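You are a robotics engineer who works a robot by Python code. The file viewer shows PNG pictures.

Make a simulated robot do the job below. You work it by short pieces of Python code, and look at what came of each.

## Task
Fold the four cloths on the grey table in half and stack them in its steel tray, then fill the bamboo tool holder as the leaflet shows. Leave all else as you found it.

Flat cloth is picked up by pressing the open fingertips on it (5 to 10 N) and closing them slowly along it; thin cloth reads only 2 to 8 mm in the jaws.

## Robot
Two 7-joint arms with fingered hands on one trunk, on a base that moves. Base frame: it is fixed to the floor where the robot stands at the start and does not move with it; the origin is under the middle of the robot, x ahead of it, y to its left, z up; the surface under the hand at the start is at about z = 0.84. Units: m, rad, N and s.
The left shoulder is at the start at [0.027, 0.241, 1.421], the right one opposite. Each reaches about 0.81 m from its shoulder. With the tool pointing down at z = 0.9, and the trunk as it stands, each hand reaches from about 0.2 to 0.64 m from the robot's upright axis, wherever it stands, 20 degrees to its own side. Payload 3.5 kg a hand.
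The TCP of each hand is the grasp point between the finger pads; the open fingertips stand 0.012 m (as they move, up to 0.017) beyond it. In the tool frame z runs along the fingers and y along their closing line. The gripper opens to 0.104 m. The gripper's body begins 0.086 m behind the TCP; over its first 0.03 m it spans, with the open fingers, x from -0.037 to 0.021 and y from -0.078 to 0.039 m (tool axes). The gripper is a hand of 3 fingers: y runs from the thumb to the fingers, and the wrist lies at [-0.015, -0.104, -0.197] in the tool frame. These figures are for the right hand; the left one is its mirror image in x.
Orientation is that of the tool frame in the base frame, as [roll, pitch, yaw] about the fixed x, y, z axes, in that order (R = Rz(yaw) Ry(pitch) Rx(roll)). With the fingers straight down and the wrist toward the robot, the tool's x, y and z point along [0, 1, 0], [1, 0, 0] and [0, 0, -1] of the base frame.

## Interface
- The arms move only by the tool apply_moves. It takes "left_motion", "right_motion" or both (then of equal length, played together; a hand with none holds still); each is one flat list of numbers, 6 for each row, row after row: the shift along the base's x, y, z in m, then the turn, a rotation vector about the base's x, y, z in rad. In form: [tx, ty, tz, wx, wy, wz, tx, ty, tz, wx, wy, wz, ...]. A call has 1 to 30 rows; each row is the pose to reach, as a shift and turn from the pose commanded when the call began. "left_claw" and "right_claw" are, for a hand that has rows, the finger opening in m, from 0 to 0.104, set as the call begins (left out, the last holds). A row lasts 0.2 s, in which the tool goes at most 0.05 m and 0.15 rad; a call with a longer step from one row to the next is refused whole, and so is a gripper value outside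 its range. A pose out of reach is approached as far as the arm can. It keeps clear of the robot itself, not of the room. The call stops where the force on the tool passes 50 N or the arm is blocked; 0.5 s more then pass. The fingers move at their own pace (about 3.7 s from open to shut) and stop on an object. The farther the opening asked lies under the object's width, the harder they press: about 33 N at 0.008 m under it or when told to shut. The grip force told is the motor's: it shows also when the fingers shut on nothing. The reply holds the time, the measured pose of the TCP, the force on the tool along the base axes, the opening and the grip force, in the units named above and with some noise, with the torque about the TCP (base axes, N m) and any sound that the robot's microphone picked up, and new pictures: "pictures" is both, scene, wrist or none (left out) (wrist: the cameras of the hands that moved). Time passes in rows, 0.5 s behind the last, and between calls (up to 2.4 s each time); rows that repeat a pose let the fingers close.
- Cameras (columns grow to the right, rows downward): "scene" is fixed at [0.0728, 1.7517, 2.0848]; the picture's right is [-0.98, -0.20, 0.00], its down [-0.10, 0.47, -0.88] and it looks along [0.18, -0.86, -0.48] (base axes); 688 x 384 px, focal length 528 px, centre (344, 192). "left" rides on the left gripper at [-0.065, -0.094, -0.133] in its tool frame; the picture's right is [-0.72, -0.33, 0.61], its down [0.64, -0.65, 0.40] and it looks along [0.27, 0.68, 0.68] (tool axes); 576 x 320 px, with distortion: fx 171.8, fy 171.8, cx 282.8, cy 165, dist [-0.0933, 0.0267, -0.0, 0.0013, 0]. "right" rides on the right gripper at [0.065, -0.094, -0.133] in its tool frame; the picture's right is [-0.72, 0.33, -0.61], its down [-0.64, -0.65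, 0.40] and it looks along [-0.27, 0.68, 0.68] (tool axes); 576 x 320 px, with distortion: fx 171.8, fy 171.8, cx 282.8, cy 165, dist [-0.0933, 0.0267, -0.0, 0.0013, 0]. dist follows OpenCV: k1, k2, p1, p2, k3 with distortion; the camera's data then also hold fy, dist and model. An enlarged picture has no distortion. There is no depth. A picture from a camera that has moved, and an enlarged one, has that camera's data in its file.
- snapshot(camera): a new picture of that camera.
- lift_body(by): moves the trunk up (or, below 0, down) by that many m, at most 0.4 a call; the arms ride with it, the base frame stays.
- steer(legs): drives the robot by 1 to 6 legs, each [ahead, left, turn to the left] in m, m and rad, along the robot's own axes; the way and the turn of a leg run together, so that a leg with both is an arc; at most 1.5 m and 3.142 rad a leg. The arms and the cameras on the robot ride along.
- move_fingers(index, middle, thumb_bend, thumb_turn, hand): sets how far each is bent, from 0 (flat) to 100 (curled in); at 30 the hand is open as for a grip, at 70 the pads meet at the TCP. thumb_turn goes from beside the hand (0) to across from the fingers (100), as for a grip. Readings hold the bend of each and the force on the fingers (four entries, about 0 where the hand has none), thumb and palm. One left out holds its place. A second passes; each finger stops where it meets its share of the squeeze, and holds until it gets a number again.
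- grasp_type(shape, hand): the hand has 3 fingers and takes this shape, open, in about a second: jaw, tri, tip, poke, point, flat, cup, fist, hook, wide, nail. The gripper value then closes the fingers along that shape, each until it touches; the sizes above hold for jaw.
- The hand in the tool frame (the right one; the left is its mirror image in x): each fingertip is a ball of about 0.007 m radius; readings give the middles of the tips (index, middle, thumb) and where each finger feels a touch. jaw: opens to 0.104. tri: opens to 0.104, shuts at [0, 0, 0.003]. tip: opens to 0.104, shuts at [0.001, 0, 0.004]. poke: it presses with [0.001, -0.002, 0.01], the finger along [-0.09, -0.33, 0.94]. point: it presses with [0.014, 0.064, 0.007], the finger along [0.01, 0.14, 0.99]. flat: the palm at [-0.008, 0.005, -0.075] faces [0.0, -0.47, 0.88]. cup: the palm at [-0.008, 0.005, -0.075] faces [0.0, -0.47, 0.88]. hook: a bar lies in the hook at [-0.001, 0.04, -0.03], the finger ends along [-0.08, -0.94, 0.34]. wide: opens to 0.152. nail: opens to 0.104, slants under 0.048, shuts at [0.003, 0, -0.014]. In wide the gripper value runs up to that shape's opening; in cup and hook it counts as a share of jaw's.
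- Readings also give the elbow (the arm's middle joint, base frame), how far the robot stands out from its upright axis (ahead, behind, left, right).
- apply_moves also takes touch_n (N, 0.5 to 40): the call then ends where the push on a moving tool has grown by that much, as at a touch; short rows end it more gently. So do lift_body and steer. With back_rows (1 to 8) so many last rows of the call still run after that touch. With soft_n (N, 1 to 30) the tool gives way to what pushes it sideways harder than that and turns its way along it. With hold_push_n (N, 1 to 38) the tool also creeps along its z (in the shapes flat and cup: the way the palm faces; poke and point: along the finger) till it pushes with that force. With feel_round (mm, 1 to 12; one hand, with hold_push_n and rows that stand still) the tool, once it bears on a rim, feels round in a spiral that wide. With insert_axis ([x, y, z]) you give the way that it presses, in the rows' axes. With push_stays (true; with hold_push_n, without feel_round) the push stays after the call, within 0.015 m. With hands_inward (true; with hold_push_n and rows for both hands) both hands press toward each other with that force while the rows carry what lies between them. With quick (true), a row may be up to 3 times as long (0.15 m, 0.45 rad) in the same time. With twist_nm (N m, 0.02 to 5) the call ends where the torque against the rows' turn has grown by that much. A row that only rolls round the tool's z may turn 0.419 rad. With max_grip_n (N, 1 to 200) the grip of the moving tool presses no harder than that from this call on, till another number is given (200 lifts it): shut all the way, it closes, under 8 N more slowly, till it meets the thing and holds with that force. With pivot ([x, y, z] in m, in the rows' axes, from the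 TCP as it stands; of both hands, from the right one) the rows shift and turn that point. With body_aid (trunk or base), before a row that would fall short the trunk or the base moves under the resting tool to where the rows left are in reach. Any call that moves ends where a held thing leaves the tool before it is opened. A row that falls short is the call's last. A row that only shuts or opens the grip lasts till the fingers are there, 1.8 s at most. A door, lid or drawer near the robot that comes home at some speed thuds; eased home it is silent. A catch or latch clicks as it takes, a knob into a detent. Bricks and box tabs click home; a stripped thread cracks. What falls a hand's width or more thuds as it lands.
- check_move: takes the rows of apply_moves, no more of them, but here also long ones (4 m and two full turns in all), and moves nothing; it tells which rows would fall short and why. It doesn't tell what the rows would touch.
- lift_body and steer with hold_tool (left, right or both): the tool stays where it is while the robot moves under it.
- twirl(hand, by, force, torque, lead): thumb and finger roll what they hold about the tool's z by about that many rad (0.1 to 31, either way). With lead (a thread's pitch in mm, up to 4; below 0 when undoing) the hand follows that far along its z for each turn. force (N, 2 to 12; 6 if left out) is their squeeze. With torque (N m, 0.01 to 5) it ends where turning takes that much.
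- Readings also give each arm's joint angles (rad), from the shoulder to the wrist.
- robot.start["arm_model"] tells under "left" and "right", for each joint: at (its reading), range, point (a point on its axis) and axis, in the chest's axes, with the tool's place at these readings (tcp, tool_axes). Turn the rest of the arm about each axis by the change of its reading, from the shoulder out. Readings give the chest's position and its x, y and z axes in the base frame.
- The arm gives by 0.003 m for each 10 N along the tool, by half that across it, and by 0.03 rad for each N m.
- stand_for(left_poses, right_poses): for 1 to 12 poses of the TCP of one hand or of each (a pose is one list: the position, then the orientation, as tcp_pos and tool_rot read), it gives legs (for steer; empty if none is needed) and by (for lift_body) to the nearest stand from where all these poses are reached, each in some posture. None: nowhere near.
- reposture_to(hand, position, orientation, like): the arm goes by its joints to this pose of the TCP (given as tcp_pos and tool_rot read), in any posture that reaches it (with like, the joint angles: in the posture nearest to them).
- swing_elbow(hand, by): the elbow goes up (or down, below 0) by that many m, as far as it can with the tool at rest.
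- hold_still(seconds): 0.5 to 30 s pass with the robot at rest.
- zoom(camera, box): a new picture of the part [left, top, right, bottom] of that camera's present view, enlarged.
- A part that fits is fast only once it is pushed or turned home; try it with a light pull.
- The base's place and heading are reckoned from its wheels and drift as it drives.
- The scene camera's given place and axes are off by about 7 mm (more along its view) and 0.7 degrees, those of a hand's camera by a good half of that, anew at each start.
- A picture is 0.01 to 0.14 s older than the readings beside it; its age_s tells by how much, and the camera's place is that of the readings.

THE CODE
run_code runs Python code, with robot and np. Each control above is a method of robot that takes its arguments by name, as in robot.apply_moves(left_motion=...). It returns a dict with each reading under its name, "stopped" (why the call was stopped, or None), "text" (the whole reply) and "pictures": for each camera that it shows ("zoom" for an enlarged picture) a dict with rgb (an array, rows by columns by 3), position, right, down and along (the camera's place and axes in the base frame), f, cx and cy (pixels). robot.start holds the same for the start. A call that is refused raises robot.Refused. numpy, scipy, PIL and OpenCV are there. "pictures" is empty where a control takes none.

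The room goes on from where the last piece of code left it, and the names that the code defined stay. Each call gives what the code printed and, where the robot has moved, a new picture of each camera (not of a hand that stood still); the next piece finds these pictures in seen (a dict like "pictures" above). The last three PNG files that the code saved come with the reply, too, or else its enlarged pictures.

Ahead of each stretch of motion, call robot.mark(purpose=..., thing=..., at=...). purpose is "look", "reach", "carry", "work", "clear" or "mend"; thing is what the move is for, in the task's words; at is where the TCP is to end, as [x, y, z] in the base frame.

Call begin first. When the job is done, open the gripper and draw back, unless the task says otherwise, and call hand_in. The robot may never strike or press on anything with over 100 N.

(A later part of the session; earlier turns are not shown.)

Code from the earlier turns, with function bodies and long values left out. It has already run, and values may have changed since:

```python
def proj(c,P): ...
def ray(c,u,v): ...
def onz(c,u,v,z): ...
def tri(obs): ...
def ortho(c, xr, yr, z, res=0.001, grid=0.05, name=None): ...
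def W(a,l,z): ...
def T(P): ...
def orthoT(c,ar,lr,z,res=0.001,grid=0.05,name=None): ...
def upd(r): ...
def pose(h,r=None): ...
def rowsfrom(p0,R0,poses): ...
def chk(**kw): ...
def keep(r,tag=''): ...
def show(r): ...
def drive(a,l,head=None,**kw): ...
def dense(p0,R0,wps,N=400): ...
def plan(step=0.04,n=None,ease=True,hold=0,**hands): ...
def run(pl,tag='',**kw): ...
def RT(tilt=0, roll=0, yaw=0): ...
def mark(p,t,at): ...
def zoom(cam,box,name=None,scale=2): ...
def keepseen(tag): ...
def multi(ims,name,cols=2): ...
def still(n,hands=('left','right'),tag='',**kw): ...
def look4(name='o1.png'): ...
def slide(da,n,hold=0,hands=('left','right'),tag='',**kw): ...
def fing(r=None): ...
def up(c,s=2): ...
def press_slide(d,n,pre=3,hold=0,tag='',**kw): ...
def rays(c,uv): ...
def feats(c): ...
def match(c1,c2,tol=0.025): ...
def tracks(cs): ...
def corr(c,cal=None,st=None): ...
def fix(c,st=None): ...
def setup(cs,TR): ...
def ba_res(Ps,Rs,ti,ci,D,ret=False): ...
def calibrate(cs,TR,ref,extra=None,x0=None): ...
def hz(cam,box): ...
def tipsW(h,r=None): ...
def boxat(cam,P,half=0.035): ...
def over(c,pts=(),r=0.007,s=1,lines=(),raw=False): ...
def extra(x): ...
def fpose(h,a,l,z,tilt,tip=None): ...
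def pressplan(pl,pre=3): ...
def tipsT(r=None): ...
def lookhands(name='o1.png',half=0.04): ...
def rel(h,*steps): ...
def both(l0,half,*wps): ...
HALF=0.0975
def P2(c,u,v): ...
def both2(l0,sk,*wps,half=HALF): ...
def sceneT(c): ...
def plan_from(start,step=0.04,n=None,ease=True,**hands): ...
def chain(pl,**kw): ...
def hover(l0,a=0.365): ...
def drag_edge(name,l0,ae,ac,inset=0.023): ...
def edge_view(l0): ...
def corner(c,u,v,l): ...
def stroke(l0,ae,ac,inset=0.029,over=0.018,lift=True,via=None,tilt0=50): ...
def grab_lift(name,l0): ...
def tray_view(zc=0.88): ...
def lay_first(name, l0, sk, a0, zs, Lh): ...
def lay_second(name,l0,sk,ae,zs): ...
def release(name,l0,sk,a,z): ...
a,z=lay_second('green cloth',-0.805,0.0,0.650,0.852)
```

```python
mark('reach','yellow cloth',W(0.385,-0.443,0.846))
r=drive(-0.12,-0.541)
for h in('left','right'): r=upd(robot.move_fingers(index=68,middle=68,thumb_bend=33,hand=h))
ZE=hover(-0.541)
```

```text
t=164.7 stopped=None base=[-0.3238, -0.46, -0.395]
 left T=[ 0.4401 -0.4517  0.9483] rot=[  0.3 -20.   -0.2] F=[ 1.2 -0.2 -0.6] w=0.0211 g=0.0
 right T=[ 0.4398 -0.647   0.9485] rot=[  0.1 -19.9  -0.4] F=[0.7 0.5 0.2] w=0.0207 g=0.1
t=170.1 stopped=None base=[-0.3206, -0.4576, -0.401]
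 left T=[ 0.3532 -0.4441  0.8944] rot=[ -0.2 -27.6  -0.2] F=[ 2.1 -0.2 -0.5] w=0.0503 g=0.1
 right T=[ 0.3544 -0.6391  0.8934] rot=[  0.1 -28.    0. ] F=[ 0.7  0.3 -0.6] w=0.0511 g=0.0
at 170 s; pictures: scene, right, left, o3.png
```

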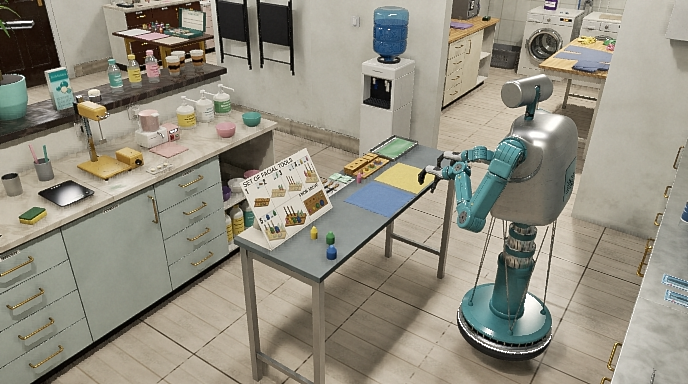

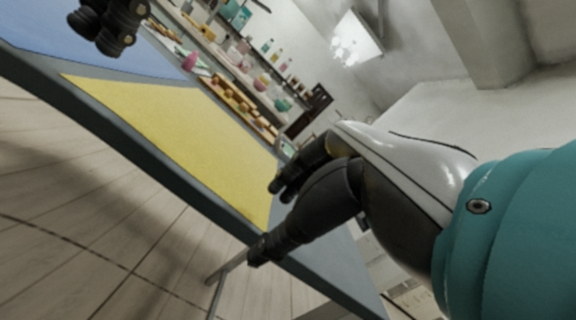

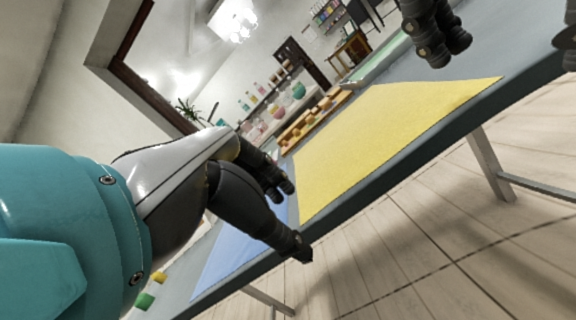

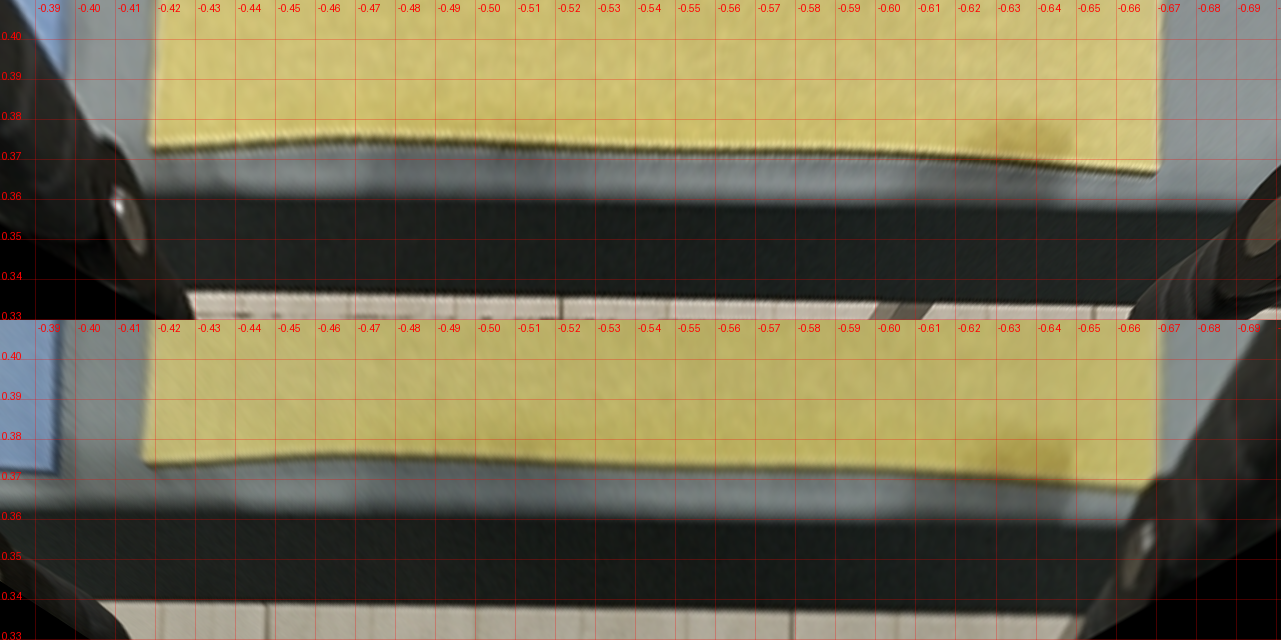

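```python
AE={'left':0.3628,'right':0.3603}
mark('work','yellow cloth',W(0.352,-0.4465,0.842))
stroke(-0.544,AE,{'left':0.3748,'right':0.369},inset=0.030,over=0.020,lift=False,tilt0=34)
Z=edge_view(-0.544)
```

```text
t=171.3 stopped=None base=[-0.3206, -0.4576, -0.401]
 left T=[ 0.3945 -0.4456  0.8491] rot=[  0.2 -34.1   0.4] F=[ 2.5 -0.2 -0.3] w=0.0503 g=0.1
 right T=[ 0.3879 -0.6416  0.8496] rot=[ -0.1 -33.8  -0.1] F=[-0.8  0.  -1.2] w=0.0511 g=0.0
left [[0.4041, -0.4515, 0.8509], [0.4045, -0.4348, 0.8509], [0.3499, -0.4398, 0.8167]]
right [[0.3978, -0.6361, 0.852], [0.3982, -0.6521, 0.8511], [0.3441, -0.6473, 0.8176]]
t=173.6 stopped=None base=[-0.3206, -0.4576, -0.401]
 left T=[ 0.3552 -0.4467  0.8402] rot=[ -0.  -50.6   0.1] F=[5.5 0.2 5.9] w=0.0540 g=0.1
 right T=[ 0.3536 -0.6418  0.8399] rot=[  0.2 -50.7   0.2] F=[ 2.6 -0.   4.9] w=0.0555 g=0.1
left [[0.3671, -0.4522, 0.847], [0.3692, -0.4351, 0.848], [0.3217, -0.4407, 0.7965]]
right [[0.3668, -0.6355, 0.8478], [0.3676, -0.6529, 0.8472], [0.321, -0.6477, 0.7966]]
t=174.5 stopped=None base=[-0.3206, -0.4576, -0.401]
 left T=[ 0.3524 -0.4468  0.8432] rot=[ -0.  -50.2   0.1] F=[ 3.7 -0.3  0.2] w=0.0507 g=0.2
 right T=[ 0.3493 -0.6417  0.8429] rot=[  0.1 -50.3   0.3] F=[-1.5 -0.6  0.4] w=0.0511 g=0.0
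left [[0.3612, -0.4525, 0.8488], [0.3614, -0.4355, 0.8486], [0.3185, -0.4408, 0.7997]]
right [[0.3583, -0.6354, 0.8488], [0.3585, -0.6523, 0.8477], [0.3164, -0.6478, 0.7998]]
at 175 s; pictures: scene, right, left, o1.png, o2.png
```

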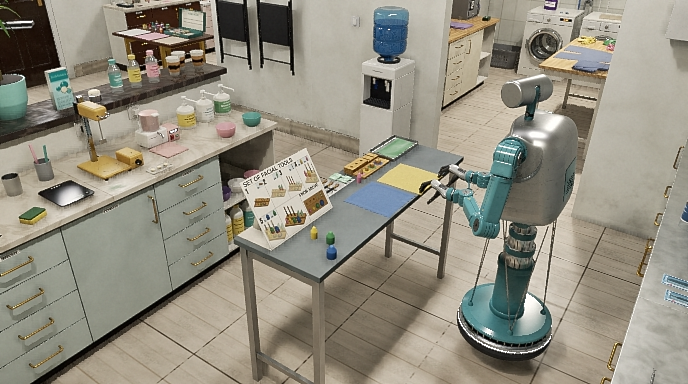

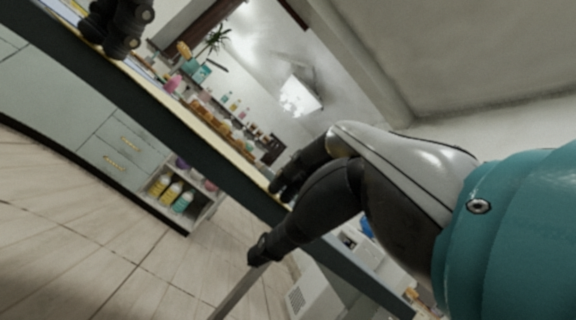

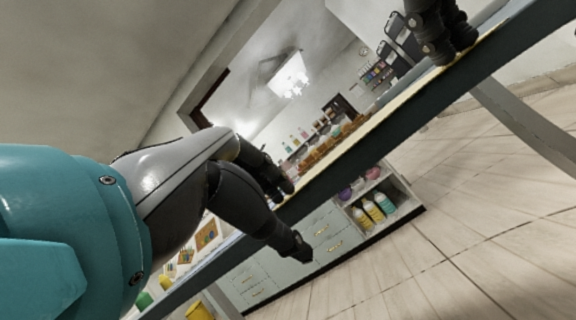

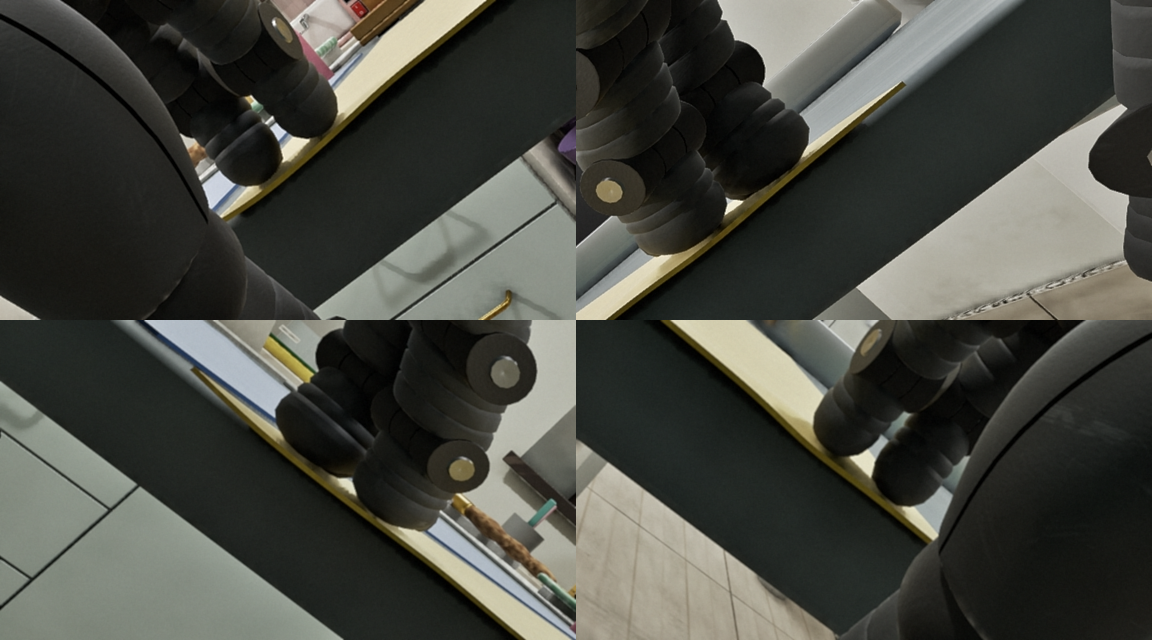

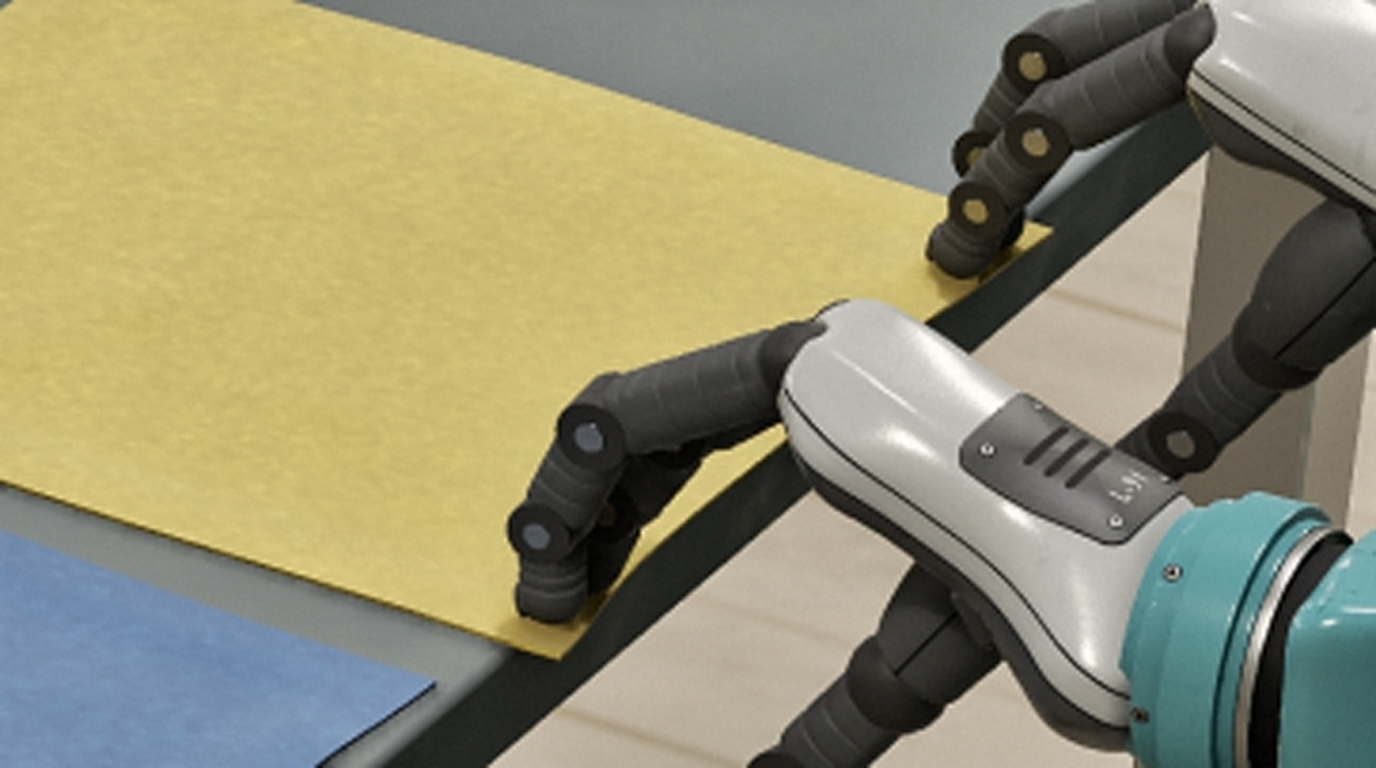

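```python
print(corner(Z['right','left'],192,48,-0.4175),corner(Z['left','right'],327,82,-0.671))
stroke(-0.544,AE,{'left':0.3538,'right':0.351},over=0.018)
Z=edge_view(-0.544)
```

```text
[ 0.3569 -0.4175  0.8418] [ 0.3546 -0.671   0.8403]
t=175.8 stopped=None base=[-0.3206, -0.4576, -0.401]
 left T=[ 0.3728 -0.4463  0.846 ] rot=[ -0.  -50.2   0.1] F=[ 2.8 -0.4 -0.3] w=0.0503 g=0.0
 right T=[ 0.3703 -0.6413  0.8457] rot=[  0.1 -50.   -0.3] F=[-2.   0.2 -1.1] w=0.0511 g=0.0
left [[0.3817, -0.452, 0.8516], [0.3818, -0.435, 0.8514], [0.339, -0.4403, 0.8025]]
right [[0.3793, -0.635, 0.8516], [0.3793, -0.6519, 0.8504], [0.3371, -0.6468, 0.8027]]
t=177.5 stopped=None base=[-0.3206, -0.4577, -0.401]
 left T=[ 0.3575 -0.4465  0.8397] rot=[ -0.1 -50.4  -0.3] F=[ 8.  -0.2  6.3] w=0.0544 g=0.0
 right T=[ 0.3546 -0.6422  0.8394] rot=[ -0.1 -50.4  -0.3] F=[2.1 0.1 6. ] w=0.0551 g=0.2
left [[0.3697, -0.4522, 0.8477], [0.3721, -0.435, 0.8483], [0.3238, -0.4402, 0.7961]]
right [[0.3675, -0.6366, 0.8476], [0.3693, -0.6532, 0.848], [0.3218, -0.6479, 0.7962]]
t=178.7 stopped=None base=[-0.3206, -0.4576, -0.401]
 left T=[ 0.3516 -0.4467  0.8428] rot=[ -0.1 -49.9  -0.3] F=[ 4.  -0.4  1. ] w=0.0507 g=0.0
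 right T=[ 0.3493 -0.642   0.8427] rot=[ -0.1 -50.   -0.2] F=[-0.6 -0.2  1.5] w=0.0514 g=0.0
left [[0.3607, -0.4533, 0.8478], [0.3604, -0.4354, 0.8483], [0.3175, -0.4404, 0.7995]]
right [[0.359, -0.6358, 0.8477], [0.3598, -0.6529, 0.8476], [0.3161, -0.6476, 0.7998]]
at 179 s; pictures: scene, o1.png, o2.png
```

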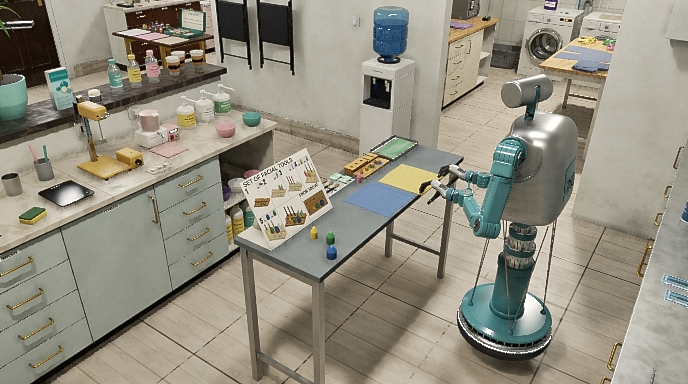

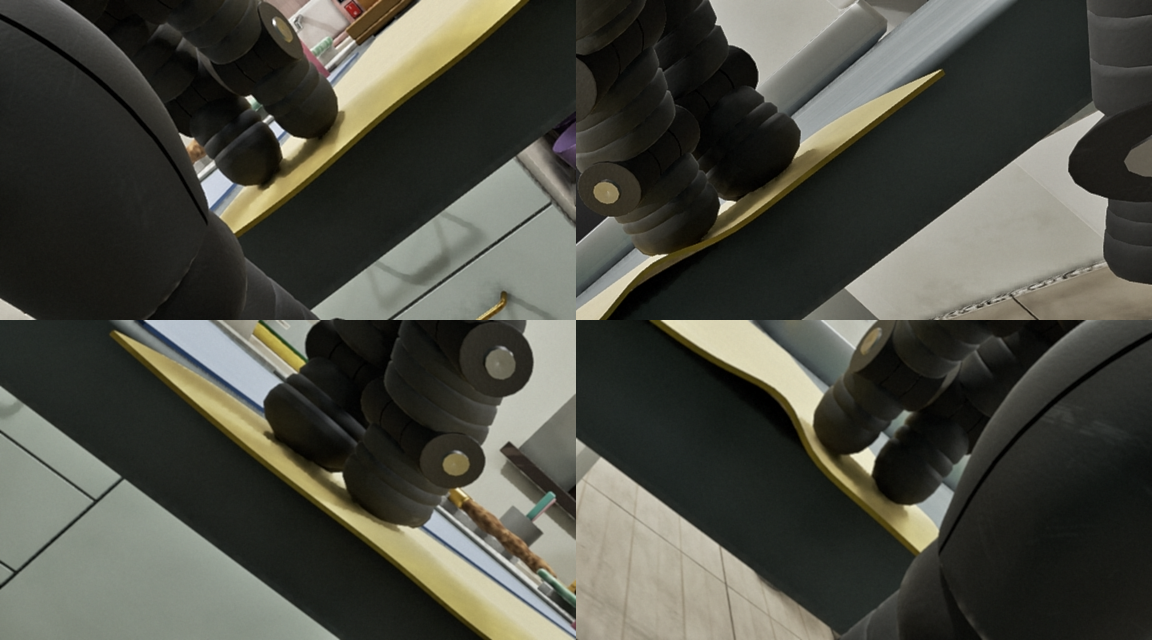

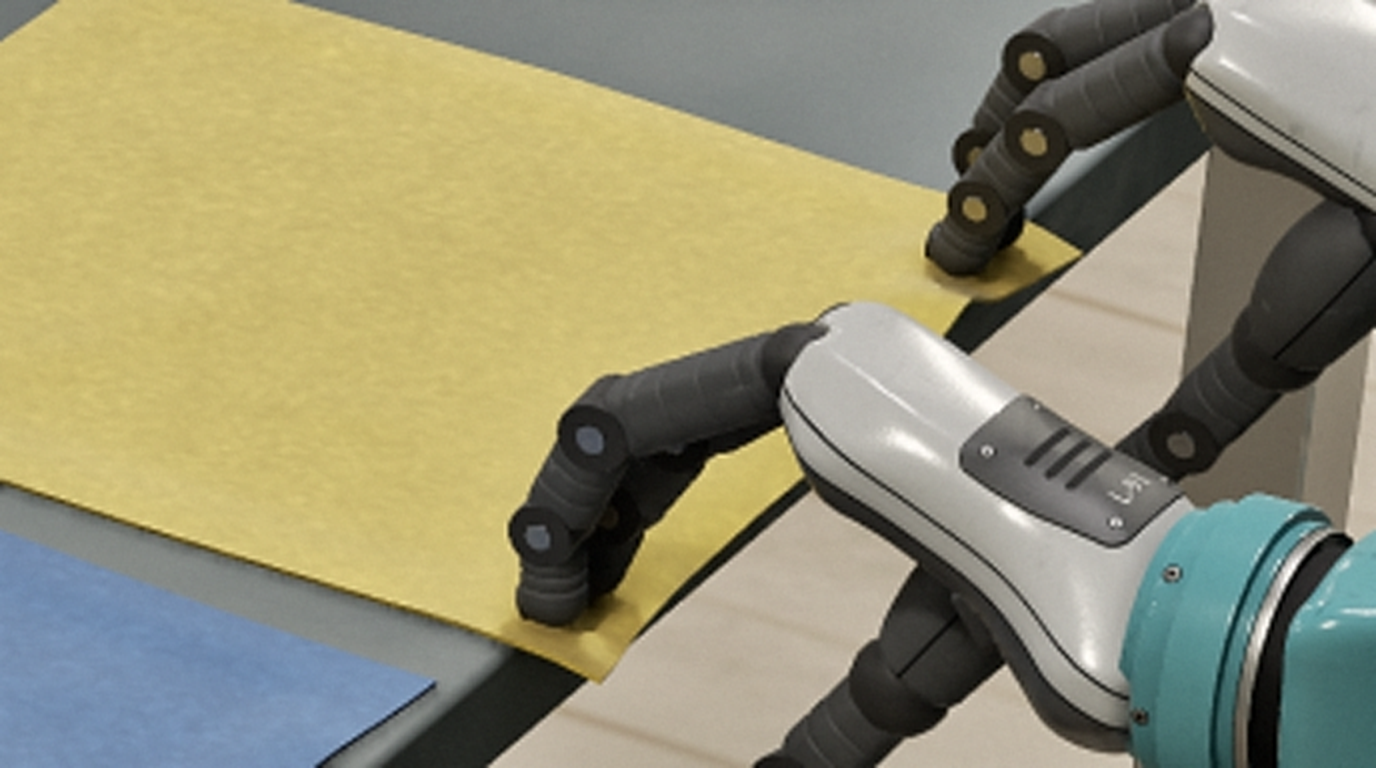

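```python
Z=grab_lift('yellow cloth',-0.544)
```

```text
{'left_moment': [0.04, -0.03, -0.05], 'left_finger forces': [0.0, 0.0, 0.0, 0.1, 0.1, 0.0], 'left_fingertips': [[-0.0056, 0.0132, 0.0045], [0.0102, 0.0111, 0.0037], [-0.0023, 0.0014, -0.0012]], 'left_joint angles': [0.096, 0.384, -0.853, 1.911, -1.264, -0.901, 1.499], 'right_moment': [-0.02, -0.17, -0.01], 'right_finger forces': [0.0, 0.0, 0.0, 0.0, 0.1, 0.0], 'right_fingertips': [[0.0063, 0.0114, 0.0051], [-0.0097, 0.012, 0.0057], [0.0017, 0.0005, -0.0005]], 'right_joint angles': [0.136, 0.38, -0.916, 1.895, -1.26, -0.958, 1.508]}
[64.0, 67.0, 74.0, 100.0] [65.0, 66.0, 75.0, 100.0]
t=183.1 stopped=None base=[-0.3206, -0.4576, -0.401]
 left T=[ 0.36   -0.4467  0.9   ] rot=[  0.1 -41.9   0. ] F=[ 3.1 -0.2 -1. ] w=0.0000 g=0.1
 right T=[ 0.3597 -0.6409  0.8998] rot=[ -0.  -42.1   0.4] F=[-1.  -0.5 -1.3] w=0.0000 g=0.0
{'left_moment': [-0.01, -0.04, -0.07], 'left_finger forces': [0.1, 0.1, 0.0, 0.0, 0.0, 0.0], 'left_fingertips': [[-0.0063, 0.0137, 0.0051], [0.0108, 0.01, 0.0046], [-0.003, 0.0029, -0.0006]], 'left_joint angles': [0.185, 0.374, -0.808, 2.154, -0.822, -1.065, 1.065], 'right_moment': [-0.02, -0.26, 0.04], 'right_finger forces': [0.1, 0.1, 0.0, 0.0, 0.0, 0.1], 'right_fingertips': [[0.0063, 0.0144, 0.0052], [-0.0111, 0.0102, 0.0045], [0.0031, 0.0032, -0.002]], 'right_joint angles': [0.227, 0.375, -0.86, 2.136, -0.827, -1.091, 1.087]}
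[63.0, 67.0, 74.0, 100.0] [63.0, 67.0, 74.0, 100.0]
at 183 s; pictures: scene, right, left, o1.png
```

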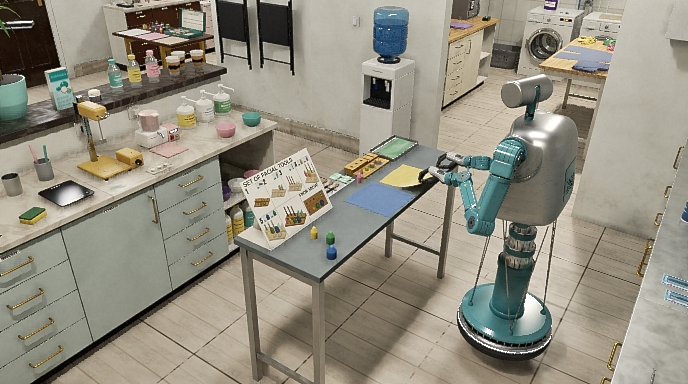

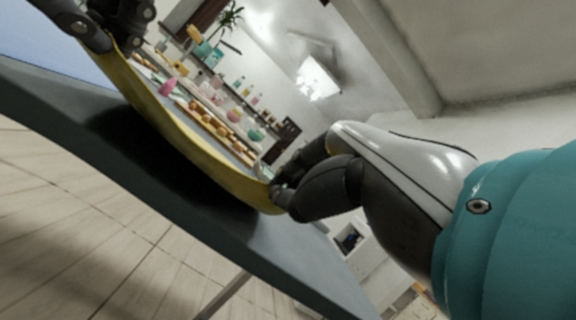

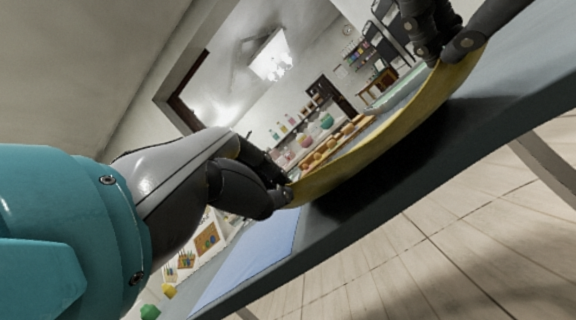

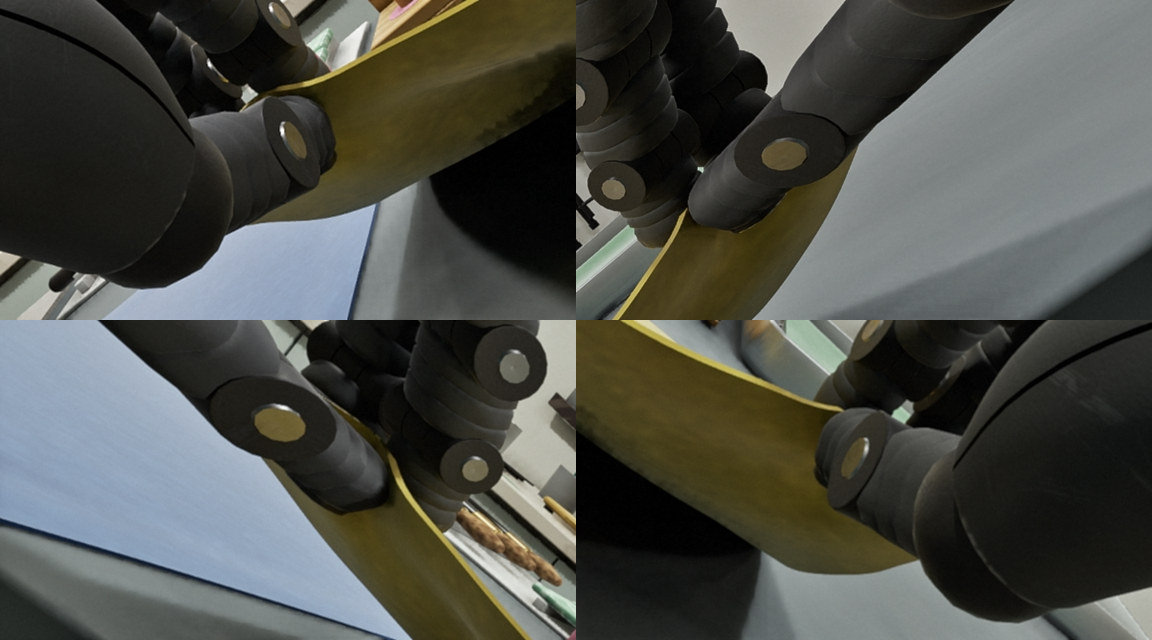

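```python
r=run(plan(step=0.03,**both2(-0.544,0,(0.42,1.0,36),(0.475,1.08,32),(0.49,1.125,30))),pictures='wrist',tag='hang_yellow'); fing()
Z=lookhands()
```

```text
t=185.8 stopped=None base=[-0.3206, -0.4576, -0.401]
 left T=[ 0.4902 -0.4465  1.1252] rot=[ -0.1 -30.3   0.2] F=[ 2.2 -0.5 -0.8] w=0.0000 g=0.1
 right T=[ 0.4899 -0.6416  1.1248] rot=[  0.1 -30.1  -0.1] F=[-0.4  0.6 -2.8] w=0.0000 g=0.0
{'left_moment': [0.04, 0.04, -0.03], 'left_finger forces': [0.0, 0.0, 0.0, 0.0, 0.0, 0.0], 'left_fingertips': [[-0.007, 0.0149, 0.0046], [0.0108, 0.01, 0.0046], [-0.003, 0.0029, -0.0006]], 'left_joint angles': [1.08, 0.222, -0.635, 1.934, 0.037, -1.625, 0.674], 'right_moment': [-0.12, -0.36, -0.09], 'right_finger forces': [0.1, 0.0, 0.0, 0.0, 0.0, 0.0], 'right_fingertips': [[0.0063, 0.0144, 0.0052], [-0.0111, 0.0102, 0.0045], [0.0031, 0.0032, -0.002]], 'right_joint angles': [1.117, 0.227, -0.689, 1.913, 0.056, -1.625, 0.723]}
at 187 s; pictures: scene, right, left, o1.png
```

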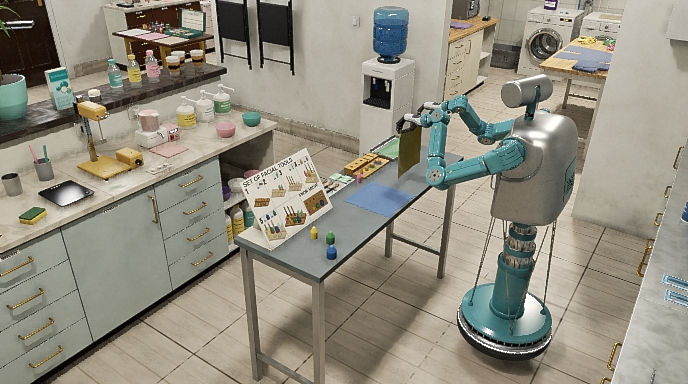

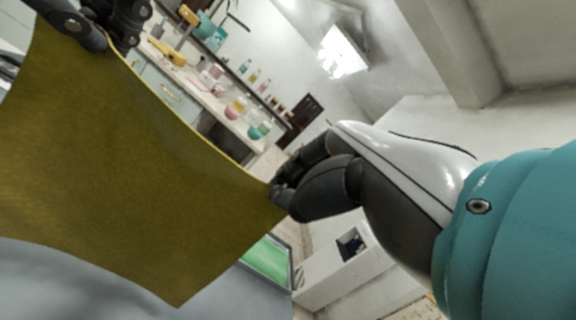

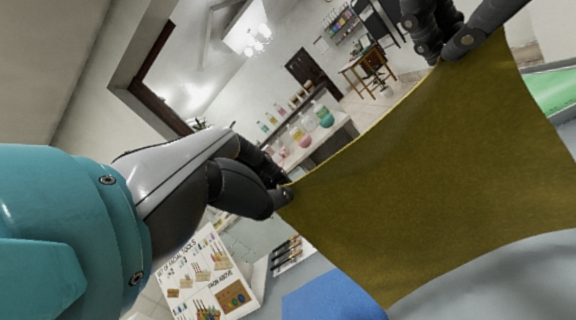

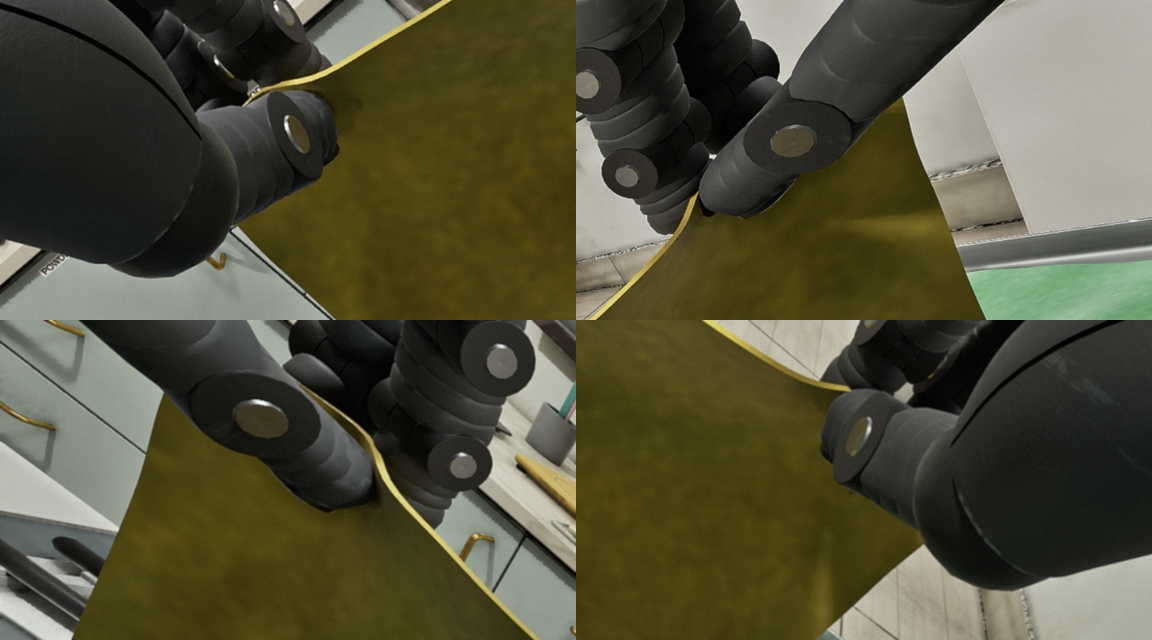

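```python
mark('carry','yellow cloth',W(0.632,-0.708,1.125))
r=drive(0.022,-0.802)
```

```text
t=189.5 stopped=None base=[-0.2883, -0.7447, -0.387]
 left T=[ 0.632  -0.6967  1.1249] rot=[  0.4 -30.1   0.2] F=[ 2.  -0.  -0.9] w=0.0000 g=0.0
 right T=[ 0.6329 -0.8921  1.1246] rot=[  0.2 -30.1   0. ] F=[-0.6  0.5 -1.2] w=0.0000 g=0.2
at 190 s; pictures: scene, right, left
```

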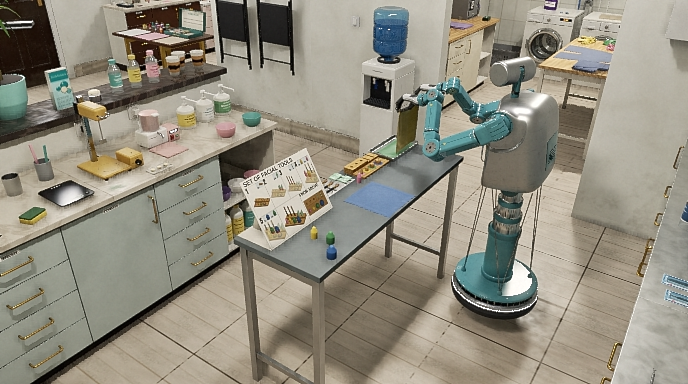

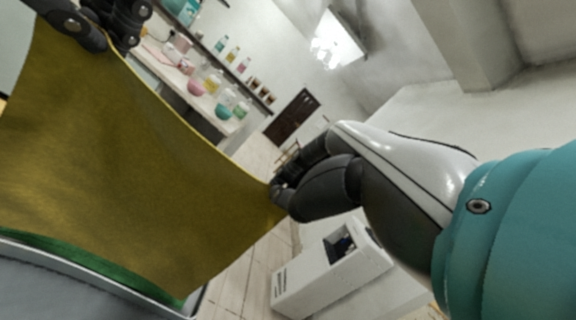

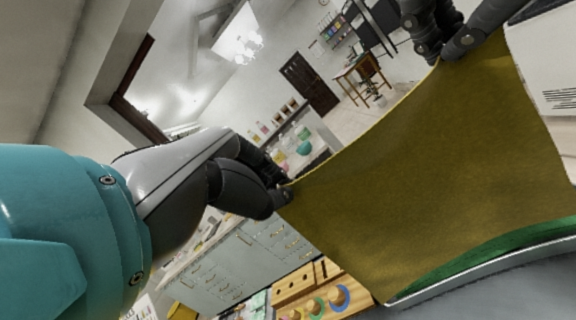

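```python
keepseen('tray_yellow')
zl,zr=tray_view(0.884)
multi([up(c) for c in (zl,zr)],'o3.png',cols=1)
```

```text
at 191 s; pictures: o2.png, o1.png, o3.png
```

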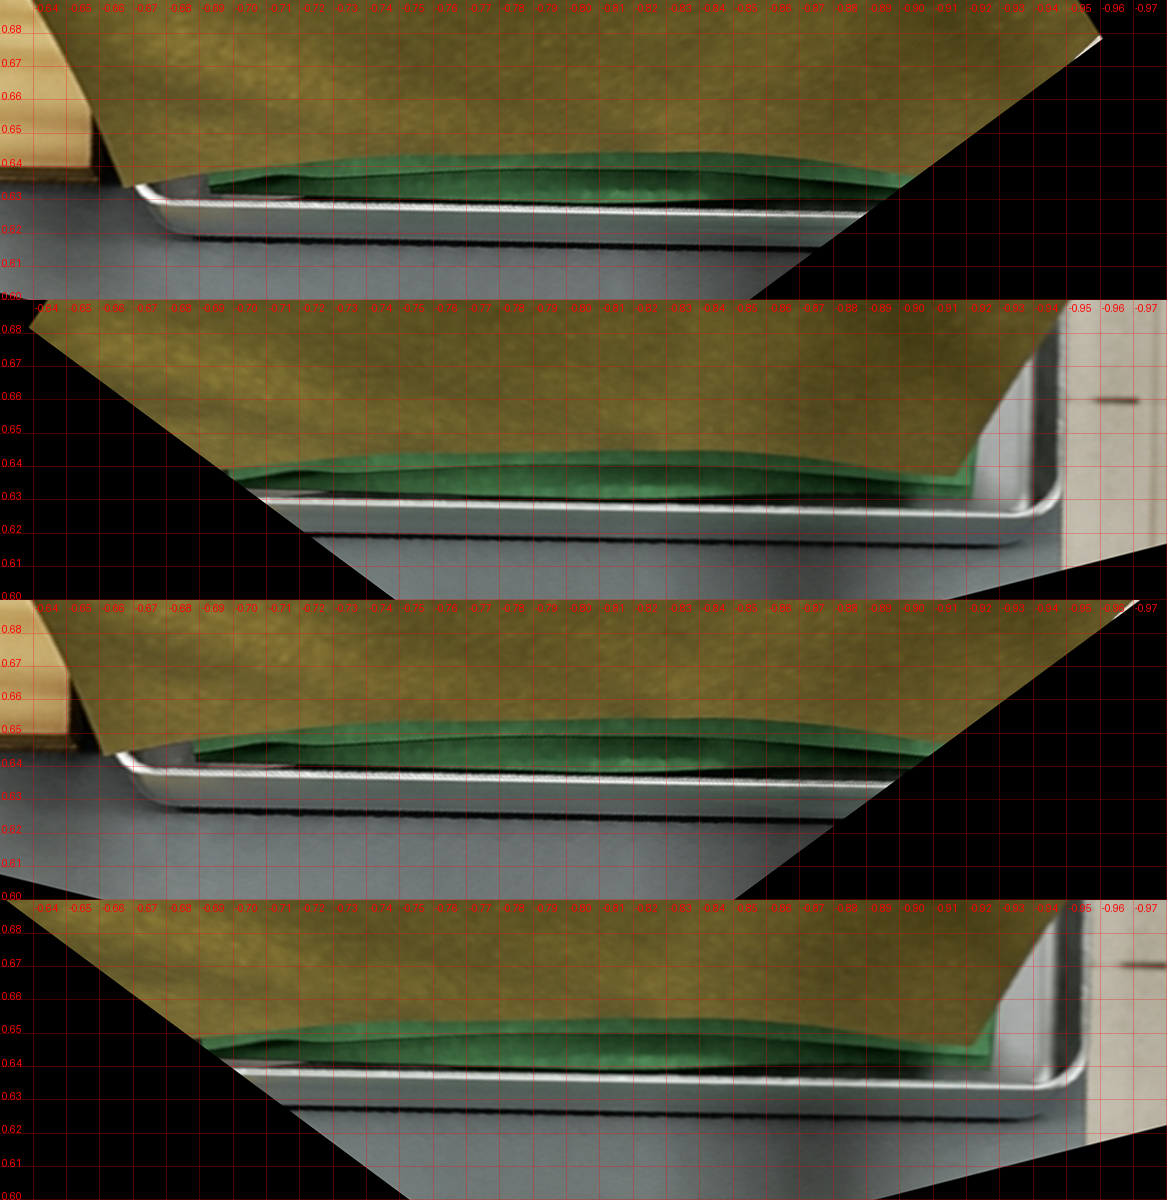

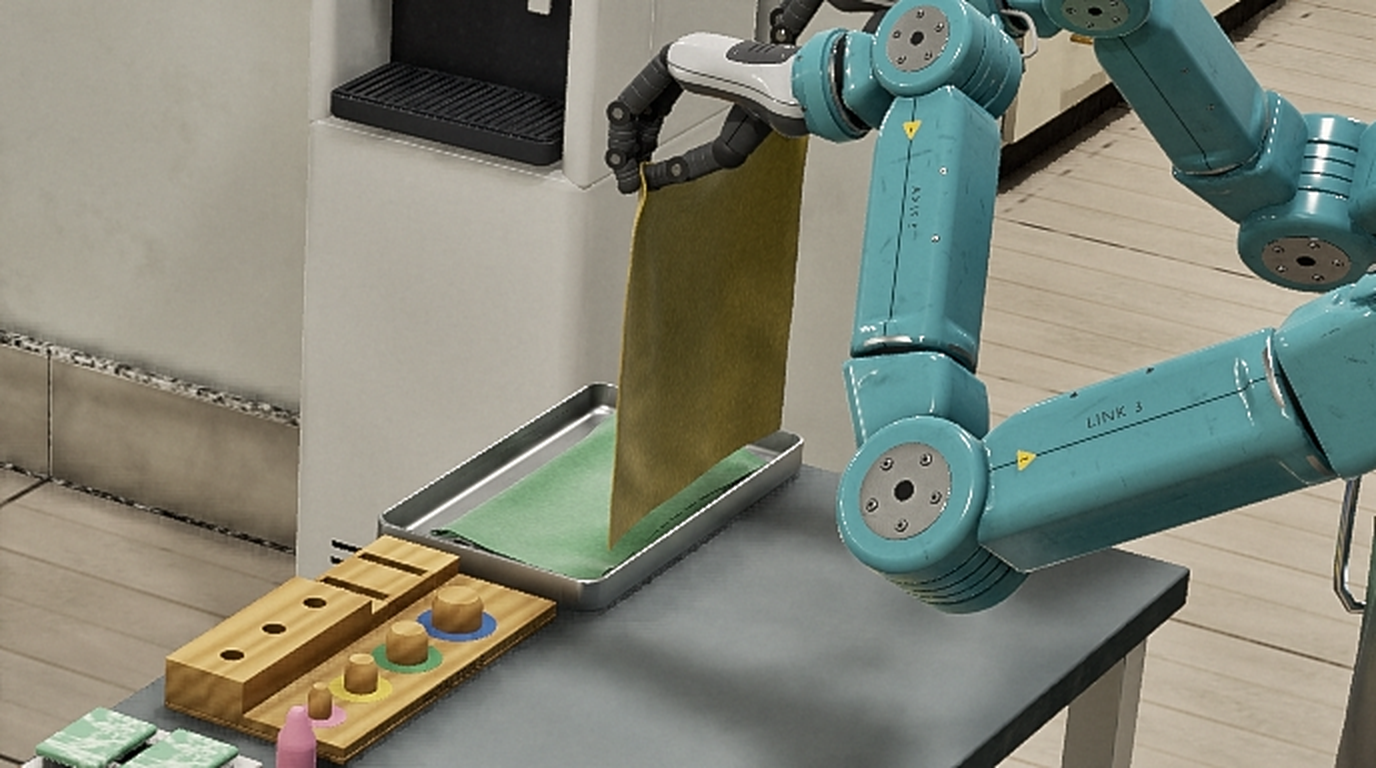

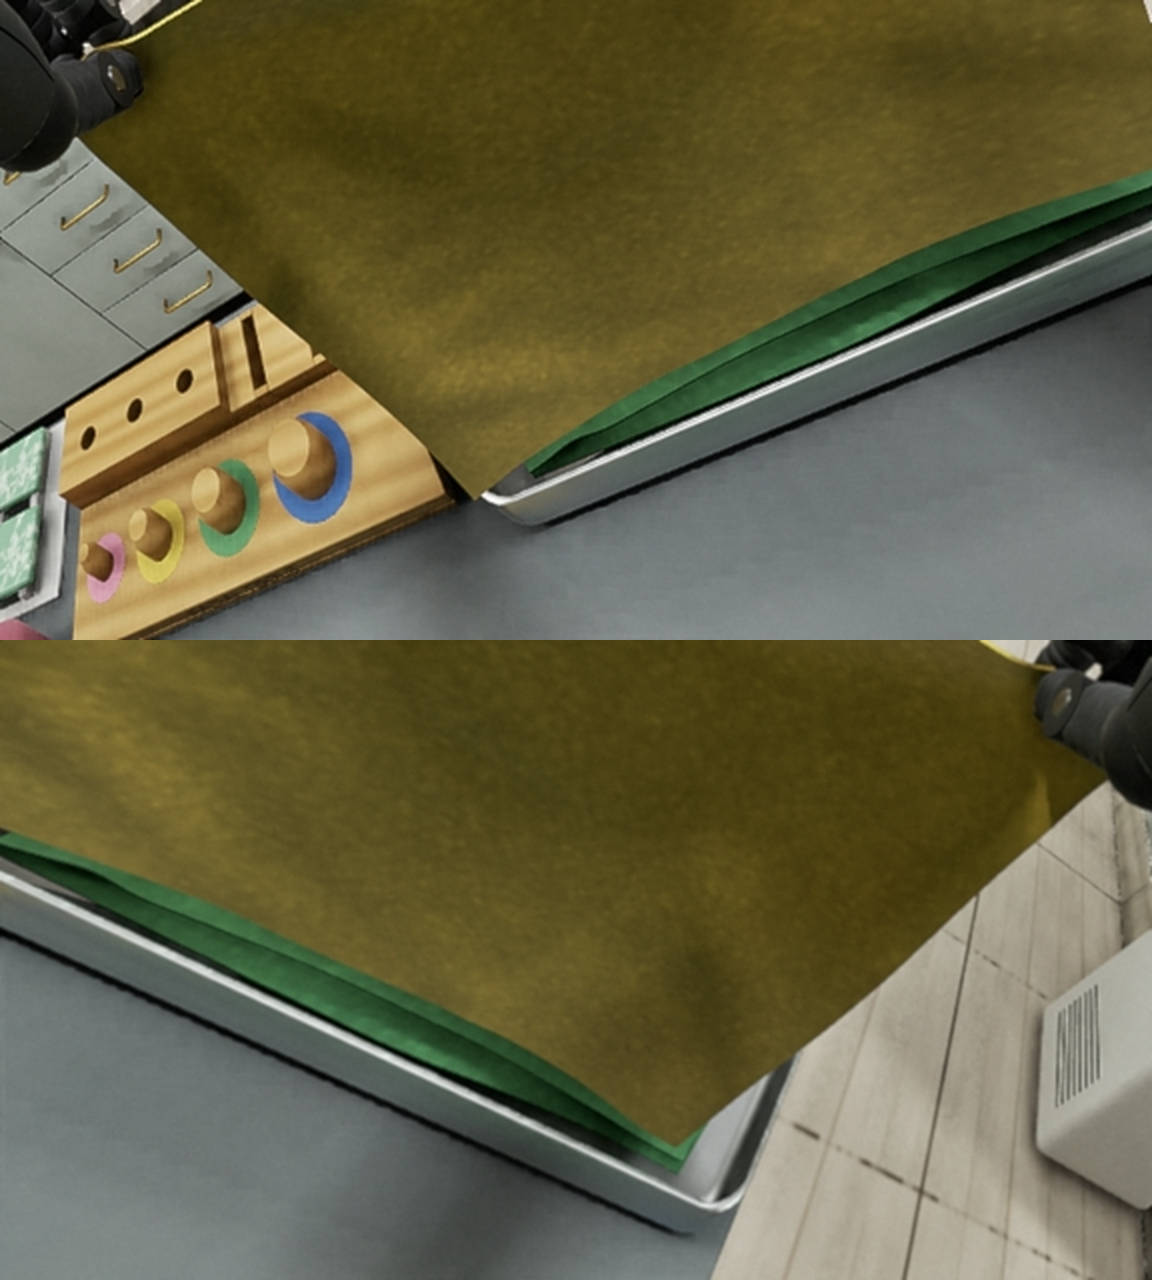

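```python
lay_first('yellow cloth',-0.811,0.0016,0.663,0.854,0.241)
```

```text
t=196.9 stopped=None base=[-0.2882, -0.7452, -0.387]
 left T=[ 0.7399 -0.7127  0.9561] rot=[ -0.1 -24.3   0. ] F=[ 2.4 -0.3 -0.4] w=0.0000 g=0.1
 right T=[ 0.7369 -0.9064  0.9573] rot=[ -0.1 -23.9   0.1] F=[-0.2  0.9 -0.7] w=0.0000 g=0.0
at 197 s; pictures: scene, right, left, o2.png, o1.png
```

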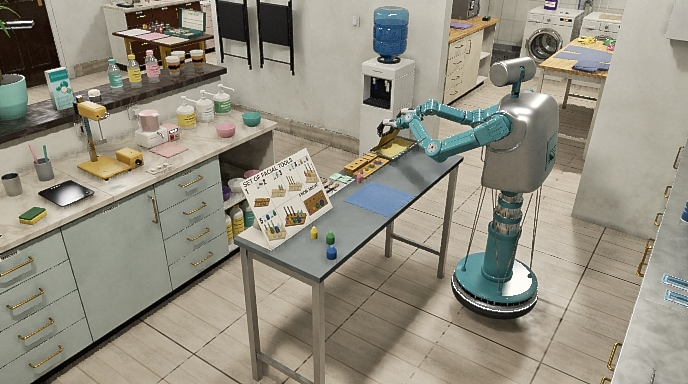

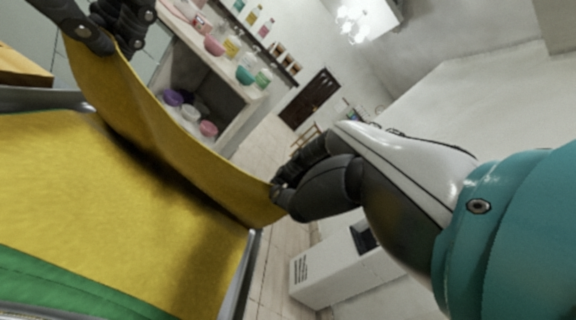

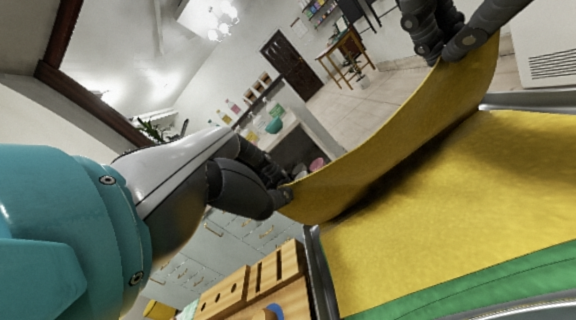

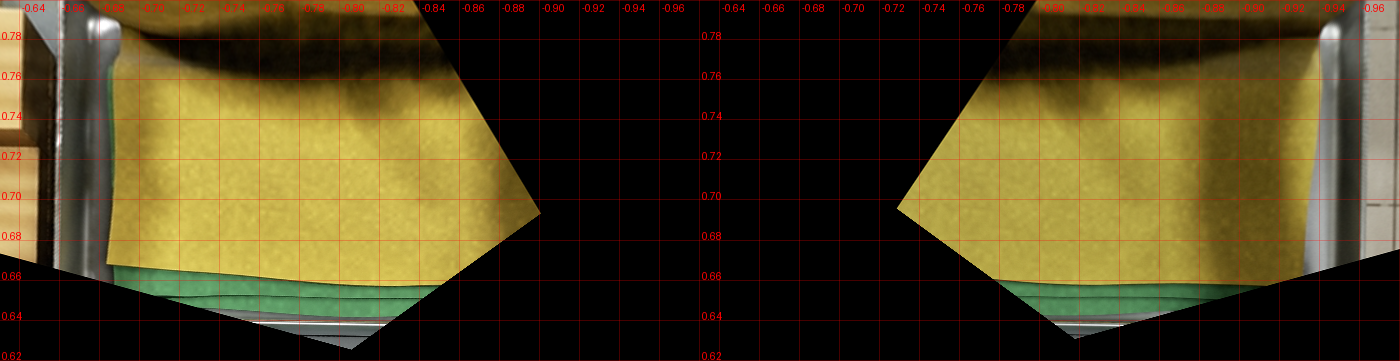

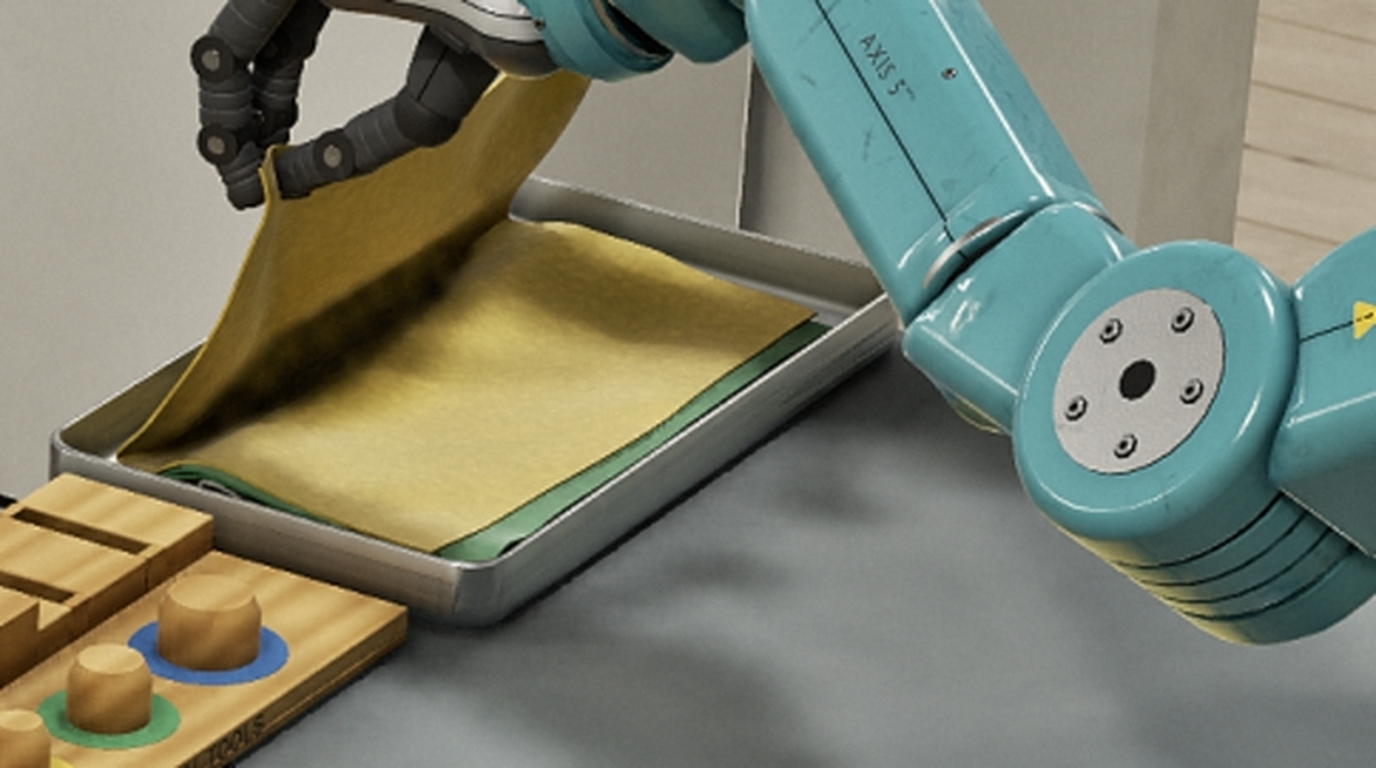

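```python
a,z=lay_second('yellow cloth',-0.811,0.003,0.659,0.858)
print(a,z)
```

```text
t=199.7 stopped=None base=[-0.2882, -0.7452, -0.387]
 left T=[ 0.6859 -0.7133  0.8958] rot=[  0.2 -47.5  -0.2] F=[ 3.6 -0.5 -0.6] w=0.0000 g=0.0
 right T=[ 0.6797 -0.9088  0.8959] rot=[  0.1 -48.1   0.2] F=[-1.3  0.1 -1.6] w=0.0000 g=0.0
0.683 0.896
at 200 s; pictures: scene, right, left, o3.png
```

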